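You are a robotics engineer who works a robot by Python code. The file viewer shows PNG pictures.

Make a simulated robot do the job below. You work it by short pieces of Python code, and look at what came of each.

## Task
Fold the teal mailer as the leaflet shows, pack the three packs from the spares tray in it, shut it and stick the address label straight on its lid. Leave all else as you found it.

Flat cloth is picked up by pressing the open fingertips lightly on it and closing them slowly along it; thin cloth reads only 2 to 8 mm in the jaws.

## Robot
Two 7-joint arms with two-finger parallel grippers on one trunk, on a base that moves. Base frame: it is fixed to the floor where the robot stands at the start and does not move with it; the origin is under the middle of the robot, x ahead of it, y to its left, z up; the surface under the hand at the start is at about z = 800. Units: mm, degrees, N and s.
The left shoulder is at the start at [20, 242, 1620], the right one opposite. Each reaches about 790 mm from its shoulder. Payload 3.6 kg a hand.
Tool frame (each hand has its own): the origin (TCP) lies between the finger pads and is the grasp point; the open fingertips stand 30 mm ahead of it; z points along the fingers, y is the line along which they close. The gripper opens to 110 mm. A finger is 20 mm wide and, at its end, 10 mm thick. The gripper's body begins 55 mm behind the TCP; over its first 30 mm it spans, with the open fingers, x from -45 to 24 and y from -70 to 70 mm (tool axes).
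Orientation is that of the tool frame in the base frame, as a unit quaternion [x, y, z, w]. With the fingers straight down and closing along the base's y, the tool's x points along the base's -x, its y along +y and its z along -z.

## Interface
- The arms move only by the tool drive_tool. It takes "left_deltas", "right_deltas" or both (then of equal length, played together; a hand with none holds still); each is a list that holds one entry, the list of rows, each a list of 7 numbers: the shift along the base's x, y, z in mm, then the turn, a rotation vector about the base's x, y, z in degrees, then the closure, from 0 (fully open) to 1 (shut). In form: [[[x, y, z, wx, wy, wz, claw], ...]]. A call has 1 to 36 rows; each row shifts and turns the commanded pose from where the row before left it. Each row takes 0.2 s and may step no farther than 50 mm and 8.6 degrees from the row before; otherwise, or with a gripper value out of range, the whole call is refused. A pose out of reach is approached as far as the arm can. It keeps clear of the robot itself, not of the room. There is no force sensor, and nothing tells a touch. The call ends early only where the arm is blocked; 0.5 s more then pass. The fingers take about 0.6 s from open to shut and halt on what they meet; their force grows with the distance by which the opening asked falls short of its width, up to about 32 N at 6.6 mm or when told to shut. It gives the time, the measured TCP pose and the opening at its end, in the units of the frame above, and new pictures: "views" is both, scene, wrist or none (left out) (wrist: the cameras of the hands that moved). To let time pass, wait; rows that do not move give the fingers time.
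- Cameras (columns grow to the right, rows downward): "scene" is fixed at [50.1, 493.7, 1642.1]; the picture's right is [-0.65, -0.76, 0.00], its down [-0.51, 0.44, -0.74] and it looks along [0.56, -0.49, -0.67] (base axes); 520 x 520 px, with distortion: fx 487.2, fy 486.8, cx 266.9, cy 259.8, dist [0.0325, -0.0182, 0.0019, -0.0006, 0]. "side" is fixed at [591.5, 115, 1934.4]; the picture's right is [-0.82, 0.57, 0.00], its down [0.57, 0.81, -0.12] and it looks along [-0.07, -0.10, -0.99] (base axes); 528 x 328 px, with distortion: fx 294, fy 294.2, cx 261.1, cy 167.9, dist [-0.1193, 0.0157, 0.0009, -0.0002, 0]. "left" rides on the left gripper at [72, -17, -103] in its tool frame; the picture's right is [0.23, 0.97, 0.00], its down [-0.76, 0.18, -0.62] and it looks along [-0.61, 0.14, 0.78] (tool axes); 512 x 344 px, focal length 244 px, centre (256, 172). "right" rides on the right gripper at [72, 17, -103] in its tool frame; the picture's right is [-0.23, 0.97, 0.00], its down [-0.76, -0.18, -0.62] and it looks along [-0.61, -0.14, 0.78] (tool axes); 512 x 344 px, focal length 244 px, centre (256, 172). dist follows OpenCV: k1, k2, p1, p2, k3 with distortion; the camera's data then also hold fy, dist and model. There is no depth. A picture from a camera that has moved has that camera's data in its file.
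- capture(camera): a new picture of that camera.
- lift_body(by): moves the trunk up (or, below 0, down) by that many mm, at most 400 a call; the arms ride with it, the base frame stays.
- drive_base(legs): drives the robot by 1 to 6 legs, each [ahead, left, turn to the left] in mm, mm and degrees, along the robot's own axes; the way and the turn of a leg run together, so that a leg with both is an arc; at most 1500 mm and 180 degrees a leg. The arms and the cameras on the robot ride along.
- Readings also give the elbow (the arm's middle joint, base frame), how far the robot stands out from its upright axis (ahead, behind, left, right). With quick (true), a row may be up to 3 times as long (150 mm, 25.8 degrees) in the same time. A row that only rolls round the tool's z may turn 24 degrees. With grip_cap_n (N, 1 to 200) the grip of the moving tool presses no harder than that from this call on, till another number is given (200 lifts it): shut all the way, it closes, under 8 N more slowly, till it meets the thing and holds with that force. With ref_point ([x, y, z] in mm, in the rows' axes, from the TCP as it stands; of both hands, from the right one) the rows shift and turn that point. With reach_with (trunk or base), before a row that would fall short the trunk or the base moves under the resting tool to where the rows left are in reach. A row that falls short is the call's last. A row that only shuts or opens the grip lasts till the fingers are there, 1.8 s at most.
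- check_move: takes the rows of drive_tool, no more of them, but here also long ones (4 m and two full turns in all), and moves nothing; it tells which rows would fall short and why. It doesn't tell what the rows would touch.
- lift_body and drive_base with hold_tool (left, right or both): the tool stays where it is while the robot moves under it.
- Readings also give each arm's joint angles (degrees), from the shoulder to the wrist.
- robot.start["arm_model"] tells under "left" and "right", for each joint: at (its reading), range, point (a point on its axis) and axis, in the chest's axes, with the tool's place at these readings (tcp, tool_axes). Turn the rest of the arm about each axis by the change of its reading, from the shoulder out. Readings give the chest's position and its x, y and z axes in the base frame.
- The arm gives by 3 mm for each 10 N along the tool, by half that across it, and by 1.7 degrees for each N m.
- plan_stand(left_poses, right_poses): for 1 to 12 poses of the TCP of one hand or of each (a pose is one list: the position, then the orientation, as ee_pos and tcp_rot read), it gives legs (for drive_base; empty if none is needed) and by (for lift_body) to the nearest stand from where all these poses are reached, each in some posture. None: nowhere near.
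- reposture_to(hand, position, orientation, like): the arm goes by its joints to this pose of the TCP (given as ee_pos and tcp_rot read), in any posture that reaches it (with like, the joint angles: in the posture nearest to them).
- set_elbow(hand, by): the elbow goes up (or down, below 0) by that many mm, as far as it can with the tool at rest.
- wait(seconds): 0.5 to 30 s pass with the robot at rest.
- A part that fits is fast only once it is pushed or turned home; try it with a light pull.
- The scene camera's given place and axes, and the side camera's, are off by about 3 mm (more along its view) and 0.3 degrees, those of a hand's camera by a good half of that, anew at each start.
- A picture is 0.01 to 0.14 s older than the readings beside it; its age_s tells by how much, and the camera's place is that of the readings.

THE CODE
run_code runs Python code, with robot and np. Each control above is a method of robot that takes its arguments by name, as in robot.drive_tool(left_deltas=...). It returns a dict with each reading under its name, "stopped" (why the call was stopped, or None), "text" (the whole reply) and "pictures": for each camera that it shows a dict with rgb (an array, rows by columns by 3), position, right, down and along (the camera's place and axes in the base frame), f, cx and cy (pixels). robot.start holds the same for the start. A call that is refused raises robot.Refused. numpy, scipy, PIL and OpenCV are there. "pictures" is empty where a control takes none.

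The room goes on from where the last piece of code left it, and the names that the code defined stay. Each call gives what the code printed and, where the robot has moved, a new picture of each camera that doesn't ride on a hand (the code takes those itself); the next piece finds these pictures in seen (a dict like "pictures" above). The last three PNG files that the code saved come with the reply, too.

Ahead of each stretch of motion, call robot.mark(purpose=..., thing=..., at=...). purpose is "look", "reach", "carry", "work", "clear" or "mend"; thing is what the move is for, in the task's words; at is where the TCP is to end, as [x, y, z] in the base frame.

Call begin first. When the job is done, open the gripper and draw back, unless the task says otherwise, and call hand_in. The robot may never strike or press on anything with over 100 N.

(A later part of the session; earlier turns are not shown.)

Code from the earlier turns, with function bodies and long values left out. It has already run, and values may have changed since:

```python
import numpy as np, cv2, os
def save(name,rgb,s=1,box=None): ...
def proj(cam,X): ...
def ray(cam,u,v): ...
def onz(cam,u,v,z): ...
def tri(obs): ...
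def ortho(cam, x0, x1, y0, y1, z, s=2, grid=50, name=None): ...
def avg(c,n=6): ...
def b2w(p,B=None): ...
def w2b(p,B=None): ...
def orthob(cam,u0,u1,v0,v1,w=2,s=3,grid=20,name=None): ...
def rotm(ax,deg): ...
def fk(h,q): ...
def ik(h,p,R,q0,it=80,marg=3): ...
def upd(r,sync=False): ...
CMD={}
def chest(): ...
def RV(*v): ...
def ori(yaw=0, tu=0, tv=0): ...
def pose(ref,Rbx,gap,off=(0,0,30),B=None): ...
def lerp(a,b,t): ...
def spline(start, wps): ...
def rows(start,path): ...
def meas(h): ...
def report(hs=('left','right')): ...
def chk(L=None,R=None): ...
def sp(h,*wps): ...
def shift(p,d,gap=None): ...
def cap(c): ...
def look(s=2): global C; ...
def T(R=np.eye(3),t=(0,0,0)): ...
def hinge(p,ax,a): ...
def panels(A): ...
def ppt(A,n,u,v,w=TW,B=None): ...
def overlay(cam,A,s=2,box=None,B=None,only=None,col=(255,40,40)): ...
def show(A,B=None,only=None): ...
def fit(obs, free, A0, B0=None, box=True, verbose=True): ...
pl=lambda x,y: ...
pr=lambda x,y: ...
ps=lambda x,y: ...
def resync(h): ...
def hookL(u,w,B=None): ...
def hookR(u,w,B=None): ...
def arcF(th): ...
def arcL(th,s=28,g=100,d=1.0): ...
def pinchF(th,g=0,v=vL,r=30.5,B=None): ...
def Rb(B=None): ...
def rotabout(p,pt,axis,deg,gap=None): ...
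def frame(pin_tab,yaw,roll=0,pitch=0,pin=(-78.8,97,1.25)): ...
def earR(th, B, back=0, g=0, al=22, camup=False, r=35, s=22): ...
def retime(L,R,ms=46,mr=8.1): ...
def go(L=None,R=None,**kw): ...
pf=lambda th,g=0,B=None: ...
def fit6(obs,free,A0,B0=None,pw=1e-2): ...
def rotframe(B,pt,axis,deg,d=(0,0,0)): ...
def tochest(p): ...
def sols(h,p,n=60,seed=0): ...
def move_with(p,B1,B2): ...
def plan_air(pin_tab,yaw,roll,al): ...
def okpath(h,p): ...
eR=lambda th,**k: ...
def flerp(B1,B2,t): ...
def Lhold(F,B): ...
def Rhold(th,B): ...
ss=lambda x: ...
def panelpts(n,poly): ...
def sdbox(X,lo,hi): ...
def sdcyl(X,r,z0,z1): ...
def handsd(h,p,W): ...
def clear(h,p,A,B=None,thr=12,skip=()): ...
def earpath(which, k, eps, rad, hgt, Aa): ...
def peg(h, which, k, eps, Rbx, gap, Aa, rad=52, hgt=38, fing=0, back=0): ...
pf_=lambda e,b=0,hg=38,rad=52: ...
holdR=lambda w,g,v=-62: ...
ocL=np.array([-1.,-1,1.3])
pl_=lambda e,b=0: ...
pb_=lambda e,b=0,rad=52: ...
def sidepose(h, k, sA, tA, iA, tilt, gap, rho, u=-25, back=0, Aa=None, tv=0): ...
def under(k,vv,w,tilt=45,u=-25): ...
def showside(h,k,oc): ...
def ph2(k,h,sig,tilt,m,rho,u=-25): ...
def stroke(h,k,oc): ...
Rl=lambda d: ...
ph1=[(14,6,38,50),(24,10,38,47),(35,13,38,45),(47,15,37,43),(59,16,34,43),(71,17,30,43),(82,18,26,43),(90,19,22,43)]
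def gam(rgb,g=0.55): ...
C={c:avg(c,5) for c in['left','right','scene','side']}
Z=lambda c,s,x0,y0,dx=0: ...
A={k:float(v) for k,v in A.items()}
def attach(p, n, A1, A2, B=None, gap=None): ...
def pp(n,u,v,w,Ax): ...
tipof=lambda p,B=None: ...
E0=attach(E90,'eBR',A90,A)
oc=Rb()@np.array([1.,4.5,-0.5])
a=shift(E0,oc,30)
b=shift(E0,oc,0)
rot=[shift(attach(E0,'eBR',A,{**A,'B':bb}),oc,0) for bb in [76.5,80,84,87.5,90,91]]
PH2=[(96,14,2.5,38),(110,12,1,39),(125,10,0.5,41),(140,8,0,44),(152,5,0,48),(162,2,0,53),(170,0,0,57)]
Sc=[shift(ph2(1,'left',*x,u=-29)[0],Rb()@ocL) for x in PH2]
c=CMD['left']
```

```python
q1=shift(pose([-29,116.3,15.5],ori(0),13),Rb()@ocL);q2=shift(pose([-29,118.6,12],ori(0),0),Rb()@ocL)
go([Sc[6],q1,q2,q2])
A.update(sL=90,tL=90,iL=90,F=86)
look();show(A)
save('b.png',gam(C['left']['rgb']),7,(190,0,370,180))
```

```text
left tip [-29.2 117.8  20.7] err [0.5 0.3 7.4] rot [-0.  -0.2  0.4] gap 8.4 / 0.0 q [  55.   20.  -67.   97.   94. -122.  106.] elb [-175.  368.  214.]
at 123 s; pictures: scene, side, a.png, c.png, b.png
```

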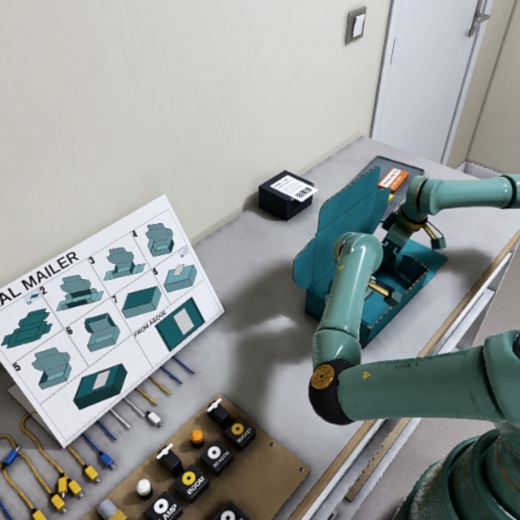

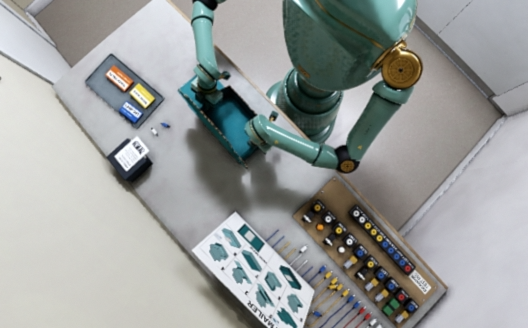

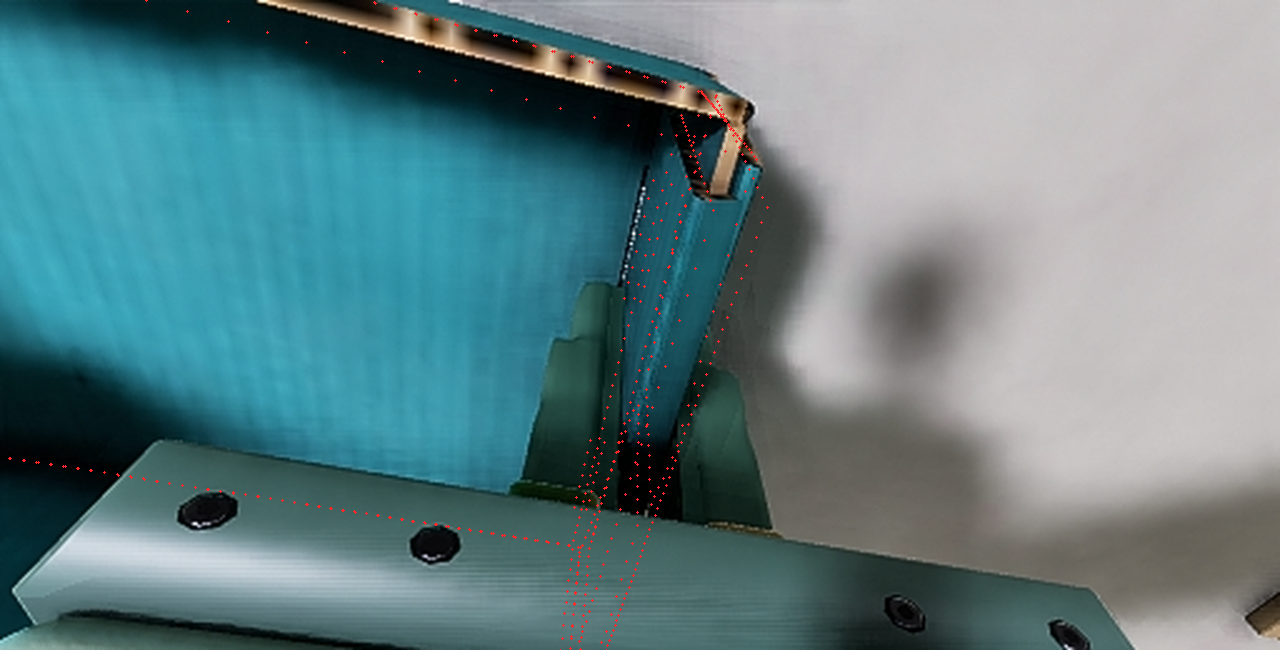

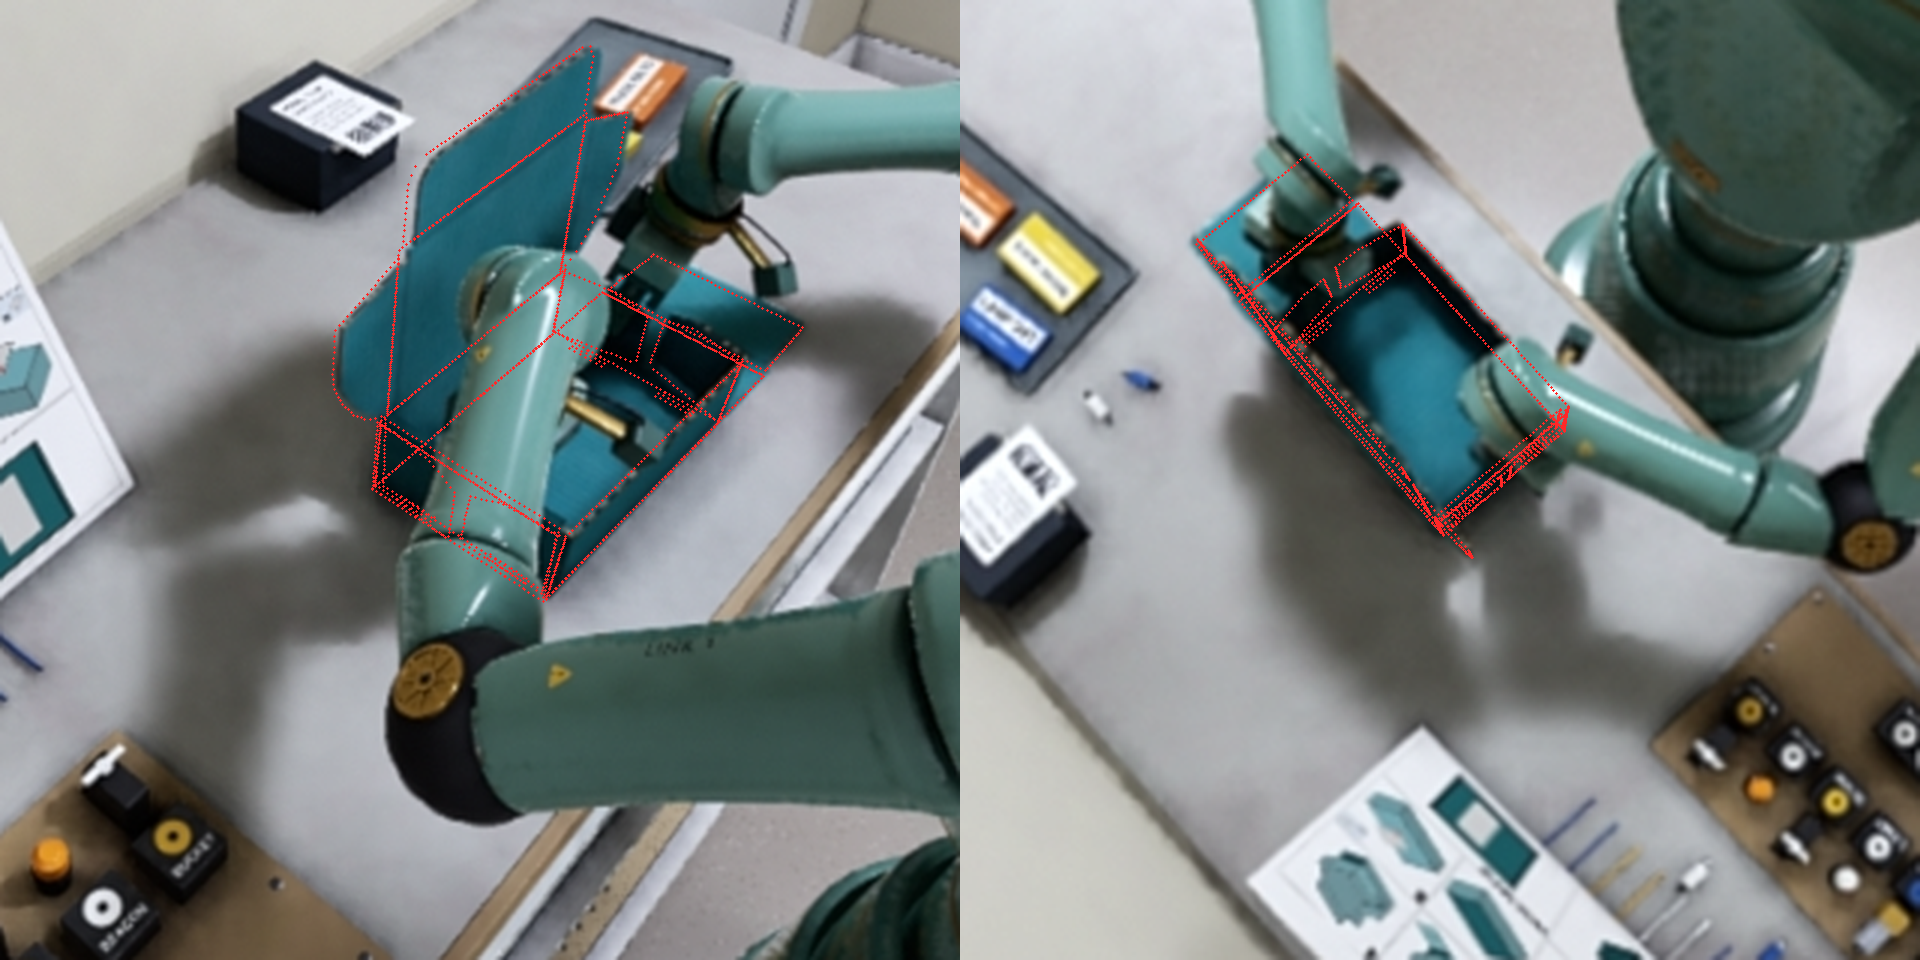

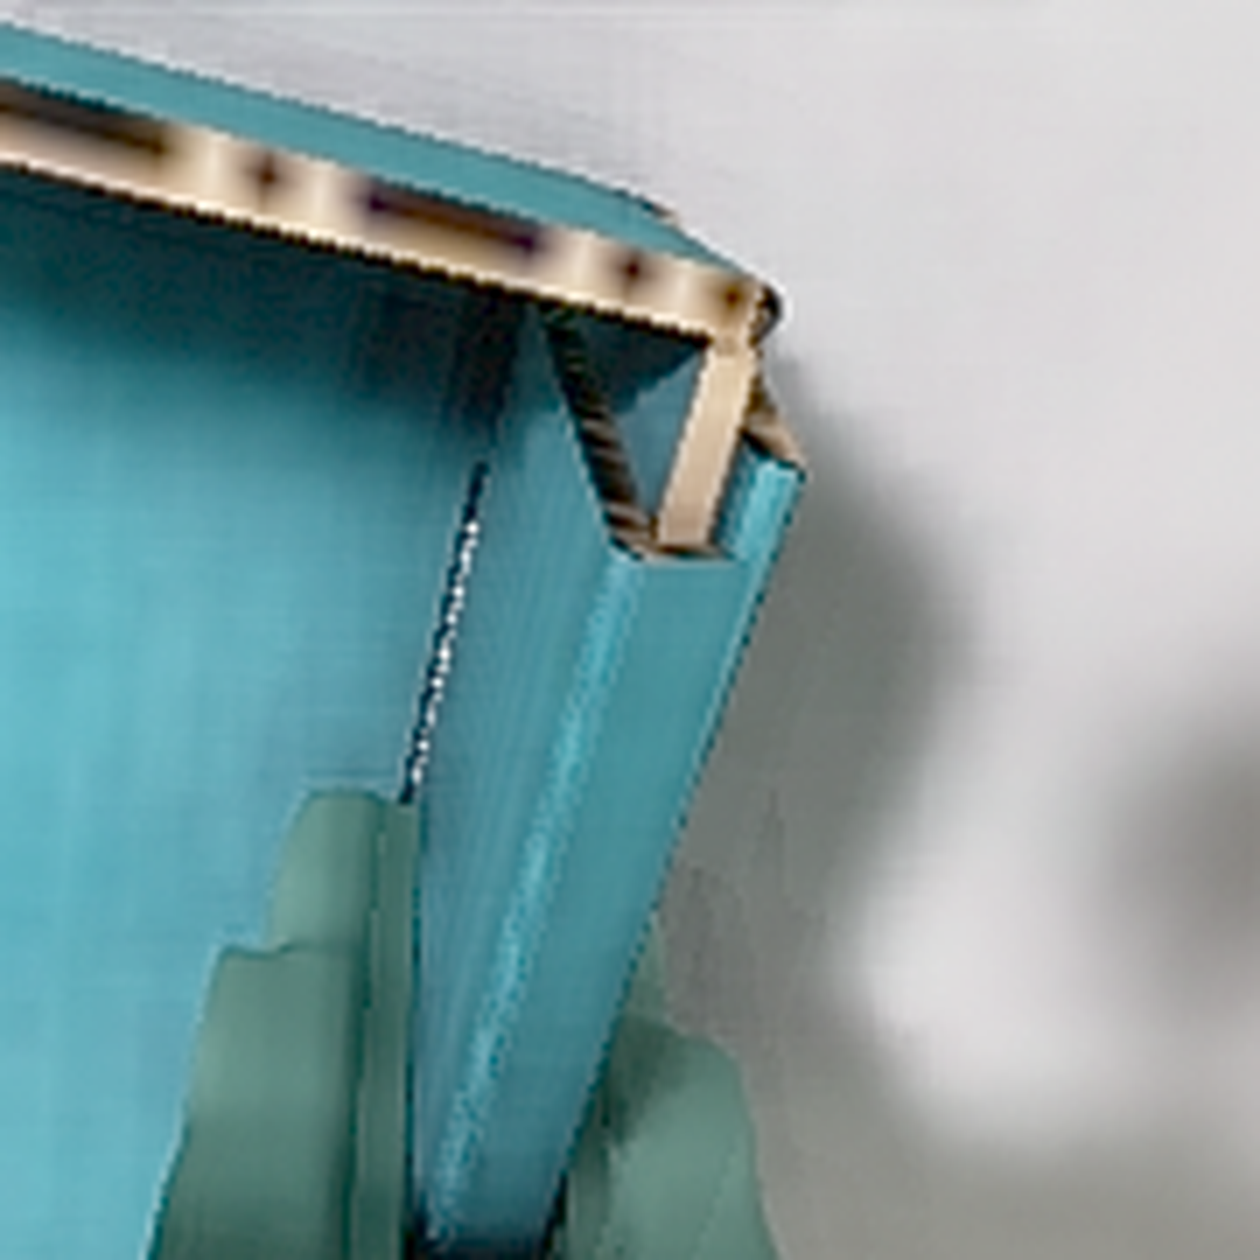

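```python
print(ph1)
A.update(F=84,eFL=90,eBL=90,eFR=78.5)
Aa={**A,'B':86}
Rr=ori(4,tv=-14)
for e in(80,95,110,125,136):
    p,Ax=peg('right','B',-1,e,Rr,36,Aa,rad=54,hgt=36,fing=-1)
    print(e,tipof(p),clear('right',p,Ax,thr=14),'| B90',clear('right',p,{**Ax,'B':90},thr=14))
for e in(80,95,110,125,136):
    p,Ax=peg('right','F',-1,e,ori(0,tv=-6),36,Aa,rad=54,hgt=36,fing=-1)
    print(e,tipof(p),clear('right',p,Ax,thr=14))
print(tipof(CMD['right']))
```

```text
[(14, 6, 38, 50), (24, 10, 38, 47), (35, 13, 38, 45), (47, 15, 37, 43), (59, 16, 34, 43), (71, 17, 30, 43), (82, 18, 26, 43), (90, 19, 22, 43)]
80 [  28.2 -114.    40.4] f-/eBR:-0 | B90 f-/eBR:1
95 [ 25.4 -99.3  40.6] f-/eBR:0 | B90 f-/eBR:-0
110 [ 25.8 -87.   40.5] f-/eBR:0 | B90 f-/eBR:-0
125 [ 29.2 -74.5  40.3] f-/eBR:0 | B90 f-/eBR:-0
136 [ 33.9 -65.7  40. ] f-/eBR:1 | B90 f-/eBR:-1
80 [ -31.  -113.5   42.5] f-/eFR:-0
95 [-28.4 -98.7  42.7] f-/eFR:0
110 [-28.9 -86.6  42.7] f-/eFR:-0
125 [-32.2 -74.4  42.3] f-/eFR:-0
136 [-36.7 -65.7  41.9] f-/eFR:-1
[  35.  -123.6   31.2]
at 123 s; pictures: none, as the robot has not moved
```

```python
oR=Rb()@np.array([1.5,2.,0.])
pb=lambda e:shift(peg('right','B',-1,e,Rr,36,Aa,rad=54,hgt=33,fing=-1)[0],oR)
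pf=lambda e,g=36:shift(peg('right','F',-1,e,ori(0,tv=-8),g,Aa,rad=54,hgt=33,fing=-1)[0],oR)
s0=shift(CMD['right'],Rb()@[-1,2,2],26)
out=shift(pose([18,-122,37],ori(2,tv=-12),38),oR);mid=shift(pose([-6,-129,38],ori(0,tv=-10),38),oR);f0=shift(pose([-30,-122,39],ori(0,tv=-8),38),oR)
path=sp('right',(s0,2),(pb(95),2),(pb(115),1),(pb(130),1),(pb(137),1),(pb(137),1),(pb(110),2),(out,2),(mid,2),(f0,2))
Lr=shift(CMD['left'],[0,0,3.5])
robot.mark(purpose='work',thing='back right ear of the mailer',at=[float(x) for x in pb(137)[0]])
go([Lr],path)
A.update(B=86,eBR=90)
look();show(A)
```

```text
left tip [-28.6 117.5  19.9] err [1.2 0.  3.1] rot [-0.  -0.2  0.4] gap 8.3 / 0.0 q [  55.   20.  -67.   97.   94. -122.  106.] elb [-176.  363.  219.]
right tip [ -32.1 -123.3   40.2] err [-3.5 -3.1  1.2] rot [-0.6 -0.1 -0.8] gap 38.1 / 38.0 q [  51.   38.  -63.  114.   88. -120.  106.] elb [-201. -371.  226.]
at 128 s; pictures: scene, side, a.png, b.png, c.png
```

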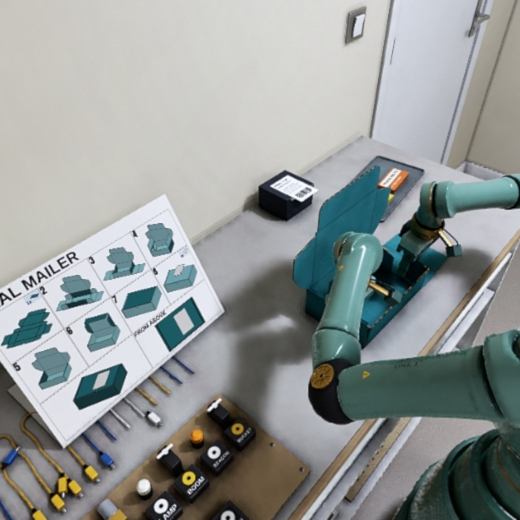

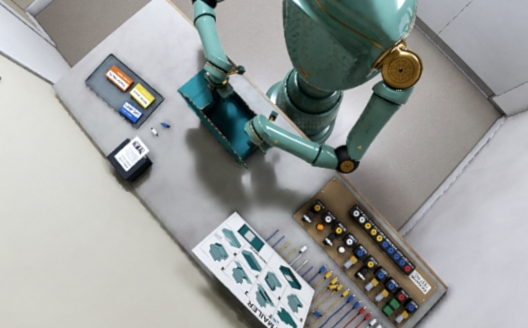

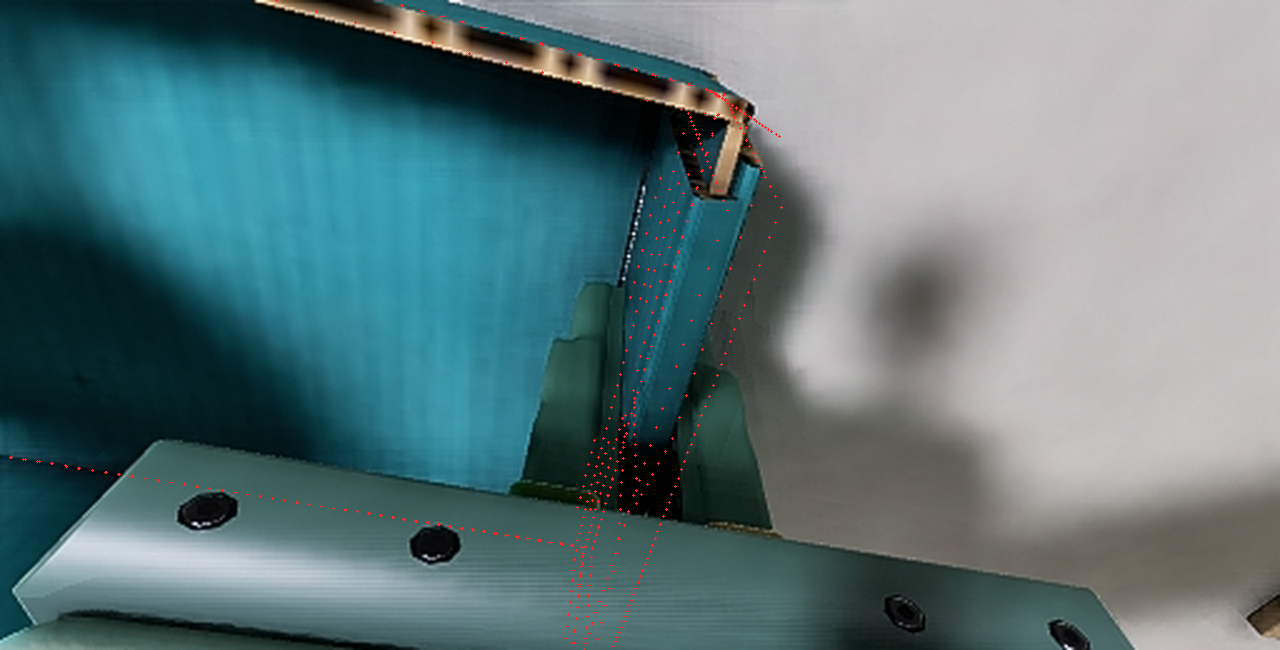

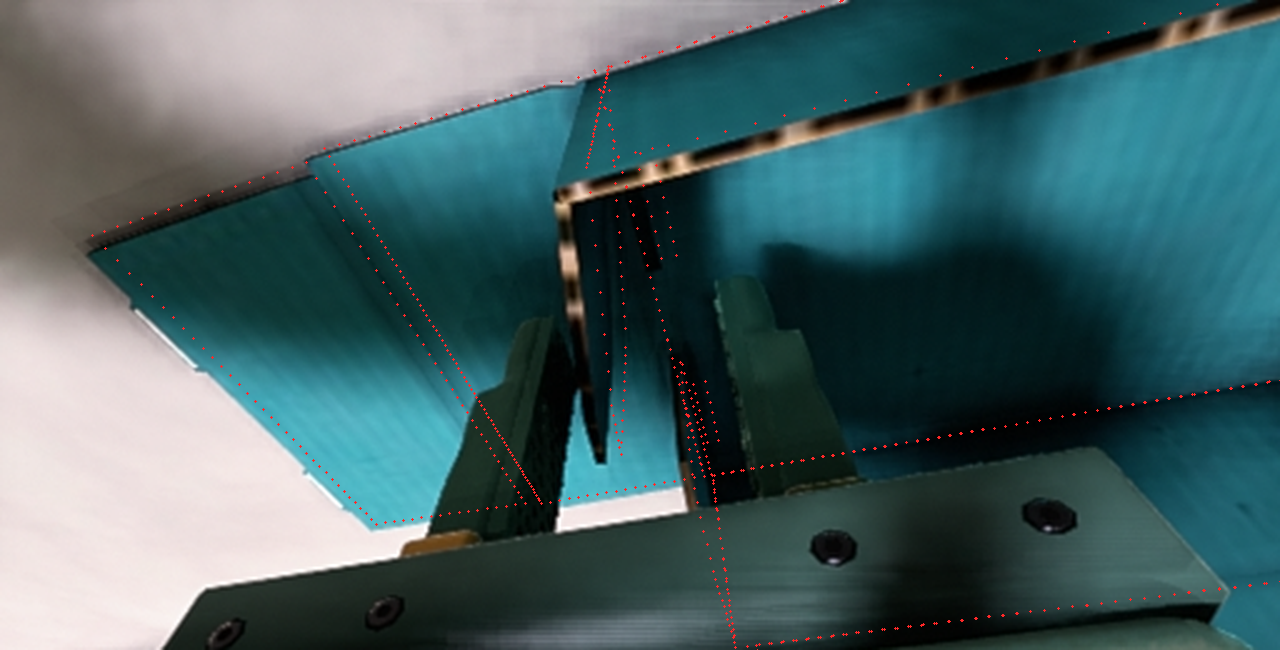

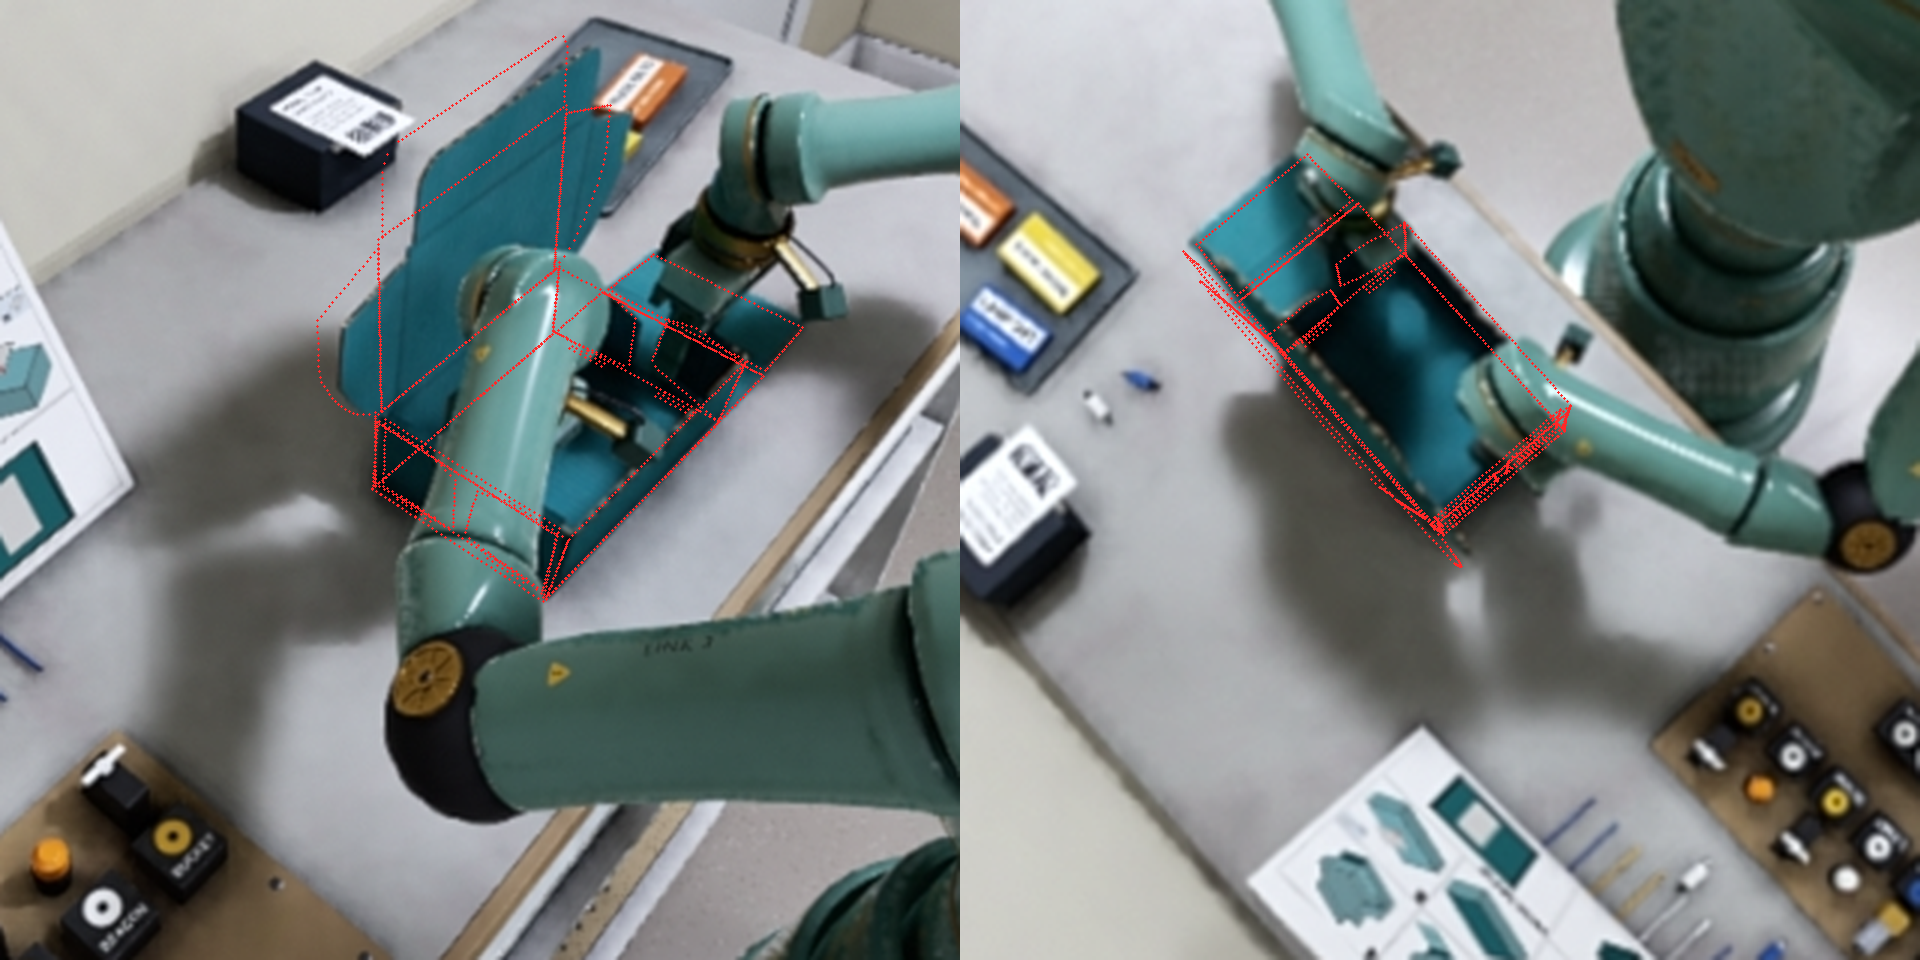

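```python
A.update(B=91,sR=0,tR=0,iR=0)
obs=[(*pr(90,252),'iR',-73.5,-272.3),(*pr(373,531),'iR',73.5,-272.3),(*pr(308,160),'sR',-78.5,-195),(*pr(563,196),'F',-151.3,-119.3,1.25),(*pr(603,461),'eFR',-133.5,-193.5,1.25),(*pr(656,268),'base',-26,-115.7),(*pr(688,463),'eBR',146,-168,1.25),
(*pl(742,112),'F',-151.3,119.3,1.25),(*pl(712,76),'sL',-78.5,122.7,1.25),(*pl(755,165),'sL',-78.5,195,1.25),(*ps(340,335),'wL',277,176),(*ps(629,115),'wR',277,-176),(*ps(1197,245),'iR',73.5,-272.3)]
r=fit(obs,['F','B','eFR','eBR','sR','iR'],A)
r1=fit(obs[:7],['F','eFR','eBR','sR'],A)
```

```text
box in table frame [-17.7 -49.7] yaw -0.77 {'F': np.float64(85.8), 'B': np.float64(91.0), 'eFR': np.float64(76.7), 'eBR': np.float64(86.4), 'sR': np.float64(0.8), 'iR': np.float64(-1.8)} res mm [[-0.8, -0.8], [1.3, -0.5], [0.8, 0.7], [0.2, -0.6], [-0.0, -1.0], [0.8, -1.6], [0.5, 25.7], [0.8, 0.5], [-0.4, -0.7], [0.6, 0.8], [3.4, -0.6], [0.5, -2.6], [-4.2, -0.5]]
box in table frame [-17.2 -50.7] yaw -0.83 {'F': np.float64(85.8), 'eFR': np.float64(77.3), 'eBR': np.float64(87.4), 'sR': np.float64(-0.1)} res mm [[-1.2, -0.4], [0.5, -0.4], [0.7, 0.8], [-0.5, 0.1], [-0.0, -0.6], [-0.0, -1.0], [0.4, 26.0]]
at 128 s; pictures: none, as the robot has not moved
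```

```python
obs[6]=(*pr(688,463),'eBR',133.5,-193.5,1.25)
r=fit(obs,['F','B','eFR','eBR'],A)
BOX=r[0];A={k:float(v) for k,v in r[1].items()};Aa=dict(A)
oR=Rb()@np.array([2.5,2.5,0.])
pf=lambda e,g=36,hg=33:shift(peg('right','F',-1,e,ori(0,tv=-8),g,Aa,rad=54,hgt=hg,fing=-1)[0],oR)
UU=-26
w1=shift(pose([-34,-112,62],ori(0,tv=-7),36),oR);w2=shift(pose([-34,-122,96],ori(0,tv=-5),30),oR)
w3=shift(pose([UU,-205,112],ori(0,tu=16),5),oR);w4=shift(under(-1,296,62,33,UU),oR);w5=shift(under(-1,298,10,38,UU),oR)
Rp=sp('right',(pf(100),2),(pf(122),1),(pf(134),1),(pf(139),1),(pf(139),1),(w1,3),(w2,2),(w3,3),(w4,3),(w5,3))
LH0=CMD['left'];ax=Rb()@[1,0,0];pv=b2w([0,124,0])
Lroll=lambda d:rotabout(LH0,pv,ax,-d)
Lp=[LH0]*12+[Lroll(d) for d in(.4,1.3,2.6,4,5.2,5.9,6.2,6.2)]
def rolled(d):
    R=rotm(ax,-d);return dict(o=pv+R@(BOX['o']-pv),R=R@Rb(BOX),a=BOX['a'])
for p,d in zip(Rp,[0]*12+[.4,1.3,2.6,4,5.2,5.9,6.2,6.2]): print(tipof(p),clear('right',p,{**A,'eFR':90},rolled(d),thr=14))
chk(Lp,Rp)
```

```text
box in table frame [-17.6 -49.8] yaw -0.76 {'F': np.float64(85.7), 'B': np.float64(90.8), 'eFR': np.float64(76.8), 'eBR': np.float64(91.9)} res mm [[-0.8, -0.5], [1.2, -0.3], [1.2, 0.4], [0.1, -0.6], [-0.0, -0.9], [0.8, -1.5], [-0.1, -0.5], [0.7, 0.5], [-0.6, -0.6], [0.5, 0.9], [2.6, -1.1], [-0.4, -3.0], [-4.4, -0.5]]
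[ -27.5 -107.9   38.7] f-/eFR:6
[-24.7 -92.2  38.2] f-/eFR:-8
[-27.4 -74.7  38. ] f-/eFR:9
[-31.5 -65.2  37.7] 
[-33.9 -61.4  37.6] 
[-33.9 -61.4  37.6] 
[-33.5 -72.1  41.4] f-/eFR:12
[-32.6 -93.5  50.6] f-/eFR:-3
[ -31.8 -109.2   62. ] f-/eFR:7
[ -31.7 -114.    79.8] f-/eFR:12
[ -31.8 -119.2   96. ] 
[ -29.6 -137.6  103.4] 
[ -26.  -169.5  109.2] 
[ -23.8 -202.2  112. ] 
[ -23.2 -238.2  103.1] 
[ -23.5 -275.3   82.7] 
[ -23.8 -293.2   62. ] 
[ -23.8 -294.4   40.9] 
[ -23.8 -295.    19.7] 
[ -23.8 -295.2   10. ] 
left 20 max step 1.1 1.4
right 20 max step 45.7 6.5
every row is in reach
at 128 s; pictures: scene, side
```

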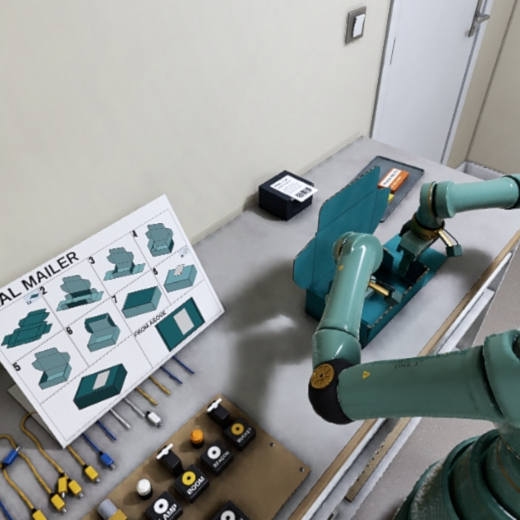

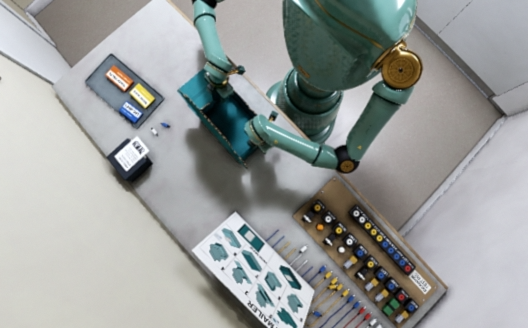

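```python
w1=shift(pose([-34,-113,52],ori(0,tv=-7),36),oR)
Rp=sp('right',(pf(100),2),(pf(122),1),(pf(133),1),(pf(137.5),1),(pf(137.5),1),(w1,3),(w2,2),(w3,3),(w4,3),(w5,3))
robot.mark(purpose='work',thing='front right ear of the mailer',at=[float(x) for x in pf(137)[0]])
go(None,Rp[:6])
robot.mark(purpose='reach',thing='right side flap of the mailer',at=[float(x) for x in w5[0]])
go(Lp[6:],Rp[6:])
A.update(eFR=90)
look();show(A,rolled(6.2))
```

```text
right tip [-34.8 -65.6  38.7] err [-1.6 -2.9  1.1] rot [-0.4  0.1 -0.6] gap 36.5 / 36.0 q [  53.   29.  -67.  111.   89. -122.  112.] elb [-182. -325.  219.]
left tip [-25.2 121.   21.5] err [ 1.2 -1.8  4.4] rot [ 0.1 -0.1  0.1] gap 8.3 / 0.0 q [  52.   23.  -63.   99.   92. -116.  100.] elb [-179.  385.  207.]
right tip [ -24.6 -296.7    9. ] err [-0.9 -1.3 -0.8] rot [-0.6  0.2 -0.4] gap 0.0 / 0.0 q [ 26.  55. -26.  81. 124. -95.  31.] elb [-308. -444.  238.]
at 132 s; pictures: scene, side, a.png, b.png, c.png
```

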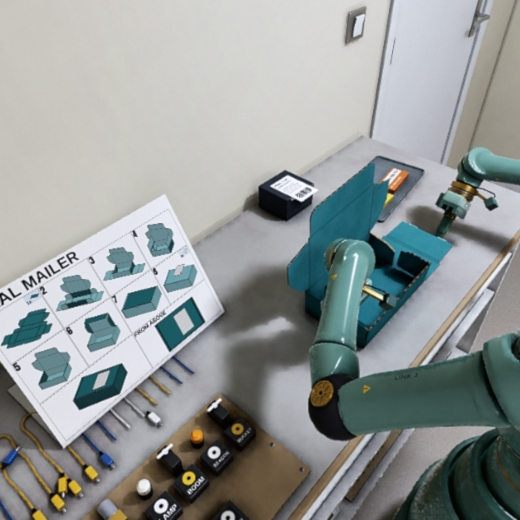

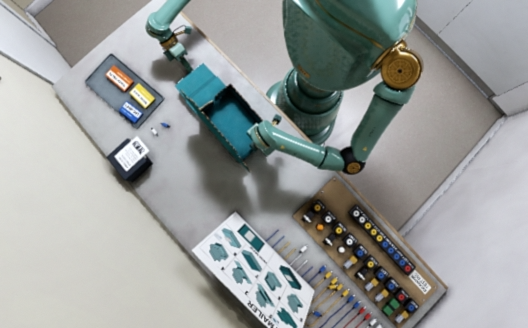

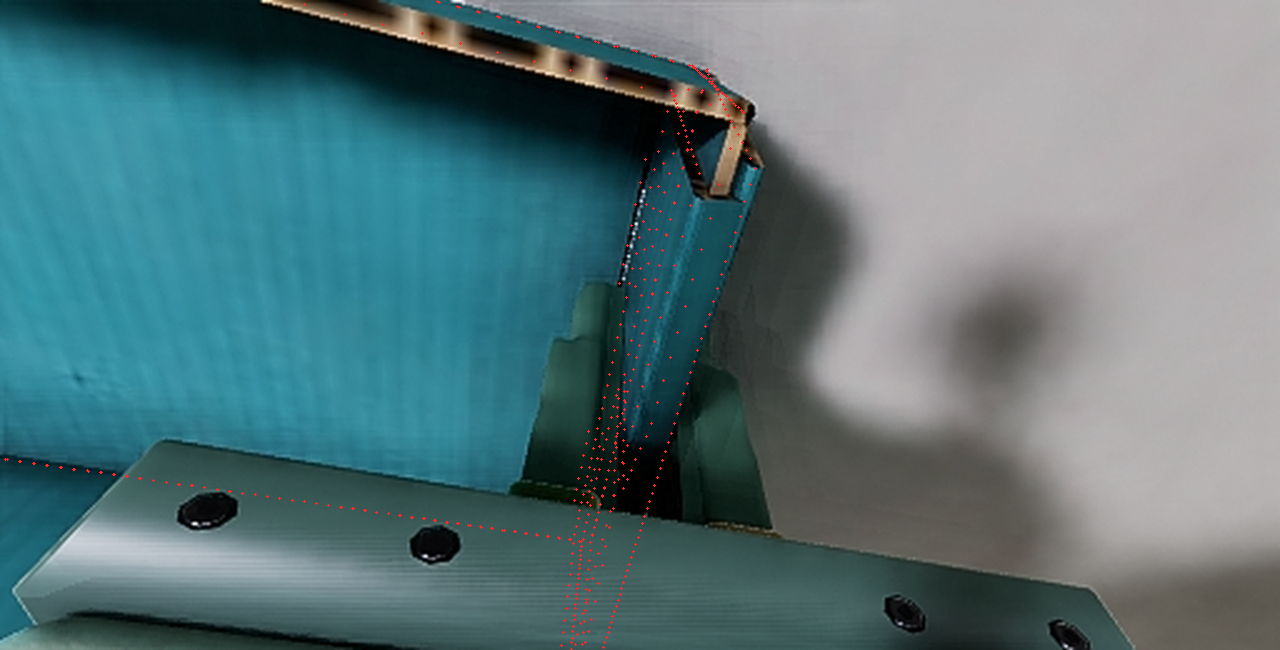

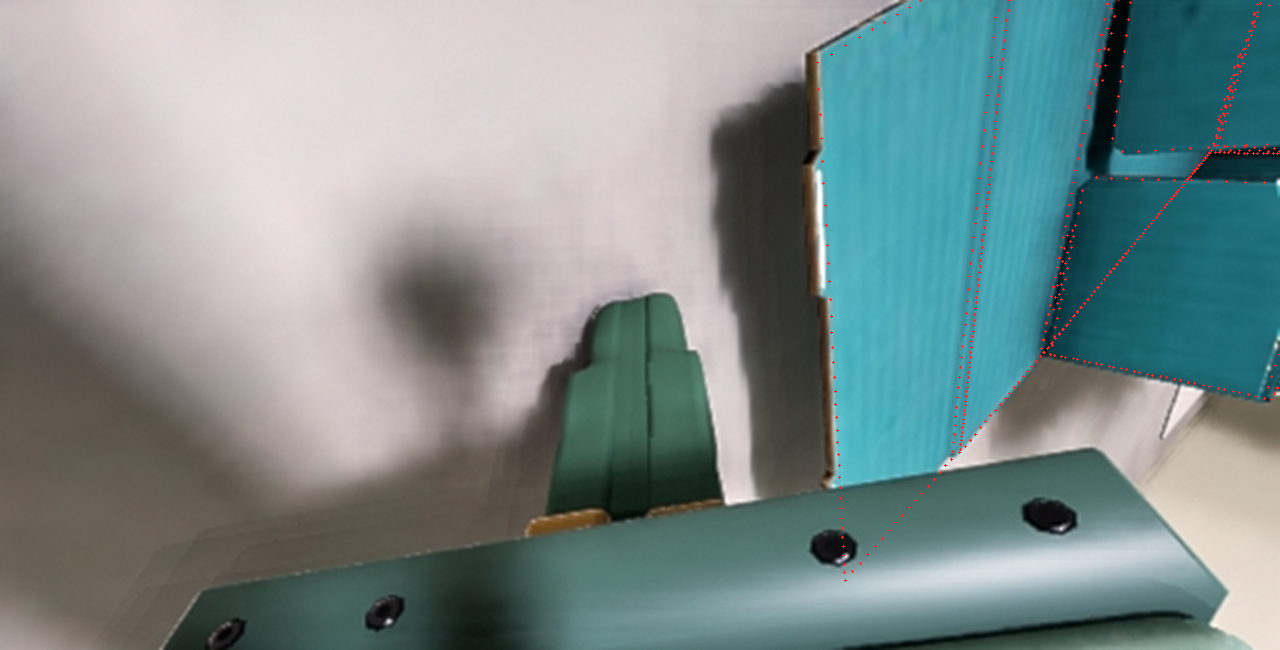

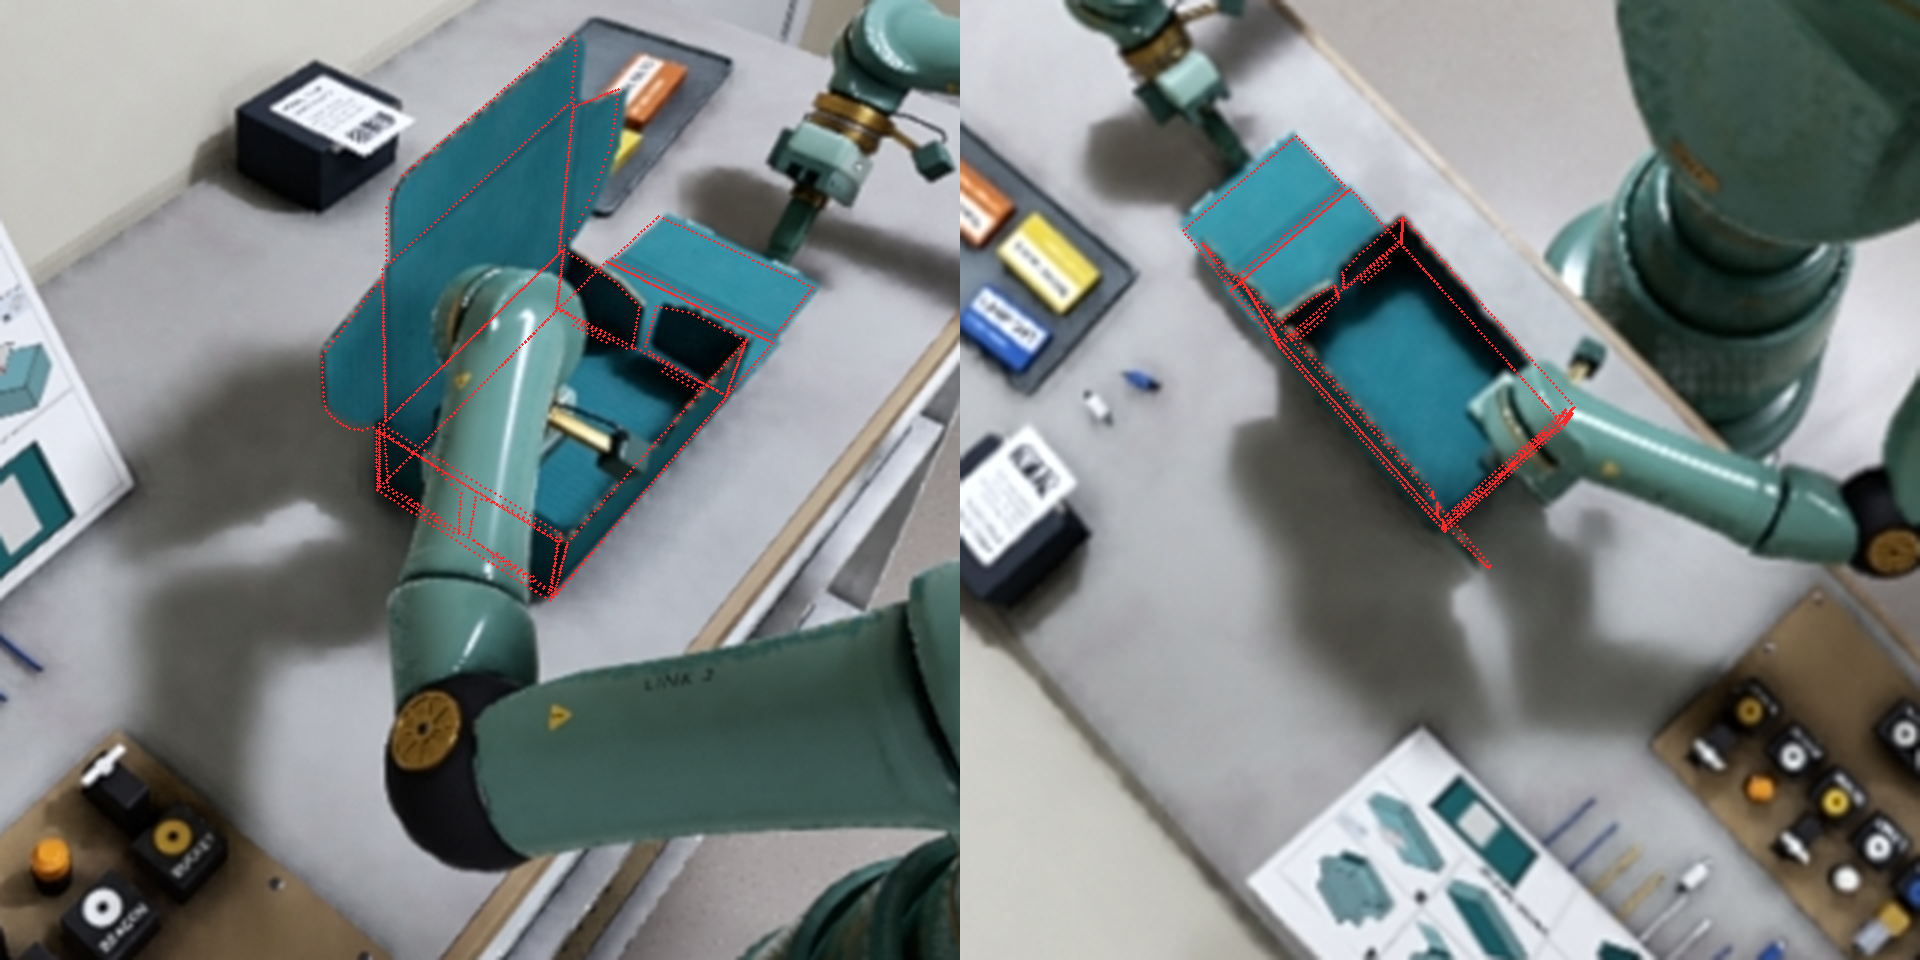

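```python
oR=Rb()@np.array([1.5,2.,0.])
a=[sidepose('right',-1,s,t,t,tl,g,rho)[0] for (s,t,tl,rho),g in zip(ph1,[0,0,0,0,0,0,10,28])]
b=[sidepose('right',-1,90.5,sg/2,sg/2,tl,g,rho)[0] for sg,tl,g,rho in[(50,20,44,42),(65,18,54,40),(80,16,53,39)]]
Sa=[shift(p,oR) for p in a];Sb=[shift(p,oR) for p in b]
Sc=[shift(ph2(-1,'right',*x,u=-26)[0],oR) for x in PH2]
i1=shift(under(-1,282,10,38,UU),oR);i2=shift(under(-1,263,11,38,UU),oR);i3=shift(under(-1,256,22,38,UU),oR)
Rp=[i1,i2,i3]+Sa[:4]
Lp=[Lroll(d) for d in(6.2,6.2,5.2,3,1,0,0)]
for p in Rp+Sa[4:]+Sb+Sc: print(tipof(p),round(110*(1-p[2])),clear('right',p,A,thr=14,skip=('iR','tR','sR')))
chk(Lp,Rp+Sa[4:]+Sb+Sc)
robot.mark(purpose='work',thing='right side wall of the mailer',at=[float(x) for x in Sb[-1][0]])
go(Lp,Rp)
A.update(sR=47,tR=15,iR=15)
look();show(A)
```

```text
[ -24.8 -279.8   10. ] 0 
[ -24.8 -260.8   11. ] 0 
[ -24.8 -253.8   22. ] 0 
[ -23.8 -247.2   36.1] 0 
[ -23.8 -232.7   60.8] 0 
[ -23.8 -213.7   82.1] 0 
[ -23.8 -190.6   98.4] 0 
[ -23.8 -166.6  110.5] 0 
[ -23.8 -140.6  116.9] 0 
[ -23.8 -120.5  115.2] 10 
[ -23.8 -111.1  109. ] 28 
[ -23.8 -110.7   99.4] 44 
[ -23.8 -110.    87.7] 54 
[ -23.8 -106.7   78.4] 53 f-/eFR:12
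[ -24.8 -102.8   70.3] 44 f-/eFR:4
[ -24.8 -102.    62. ] 43 f-/eFR:2
[ -24.8 -102.5   52.3] 40 f-/eFR:2
[ -24.8 -104.1   42.1] 36 f-/eFR:1
[ -24.8 -106.5   33.4] 31 f-/eFR:1
[ -24.8 -109.3   25.2] 25 f-/eFR:1
[ -24.8 -112.3   18.9] 19 f-/eFR:1
left 21 max step 1.8 2.2
right 21 max step 28.8 4.0
every row is in reach
left tip [-25.2 119.4  21.1] err [ 1.1 -1.4  4.3] rot [-0.3 -0.3  0.2] gap 8.3 / 0.0 q [  55.   20.  -67.   97.   94. -122.  106.] elb [-165.  370.  212.]
right tip [ -26.2 -192.2  101.5] err [-2.4 -1.1  3.4] rot [-1.   0.3 -0.4] gap 0.0 / 0.0 q [ 35.  56. -32. 105. 121. -95.  59.] elb [-286. -445.  257.]
at 134 s; pictures: scene, side, a.png, b.png, c.png
```

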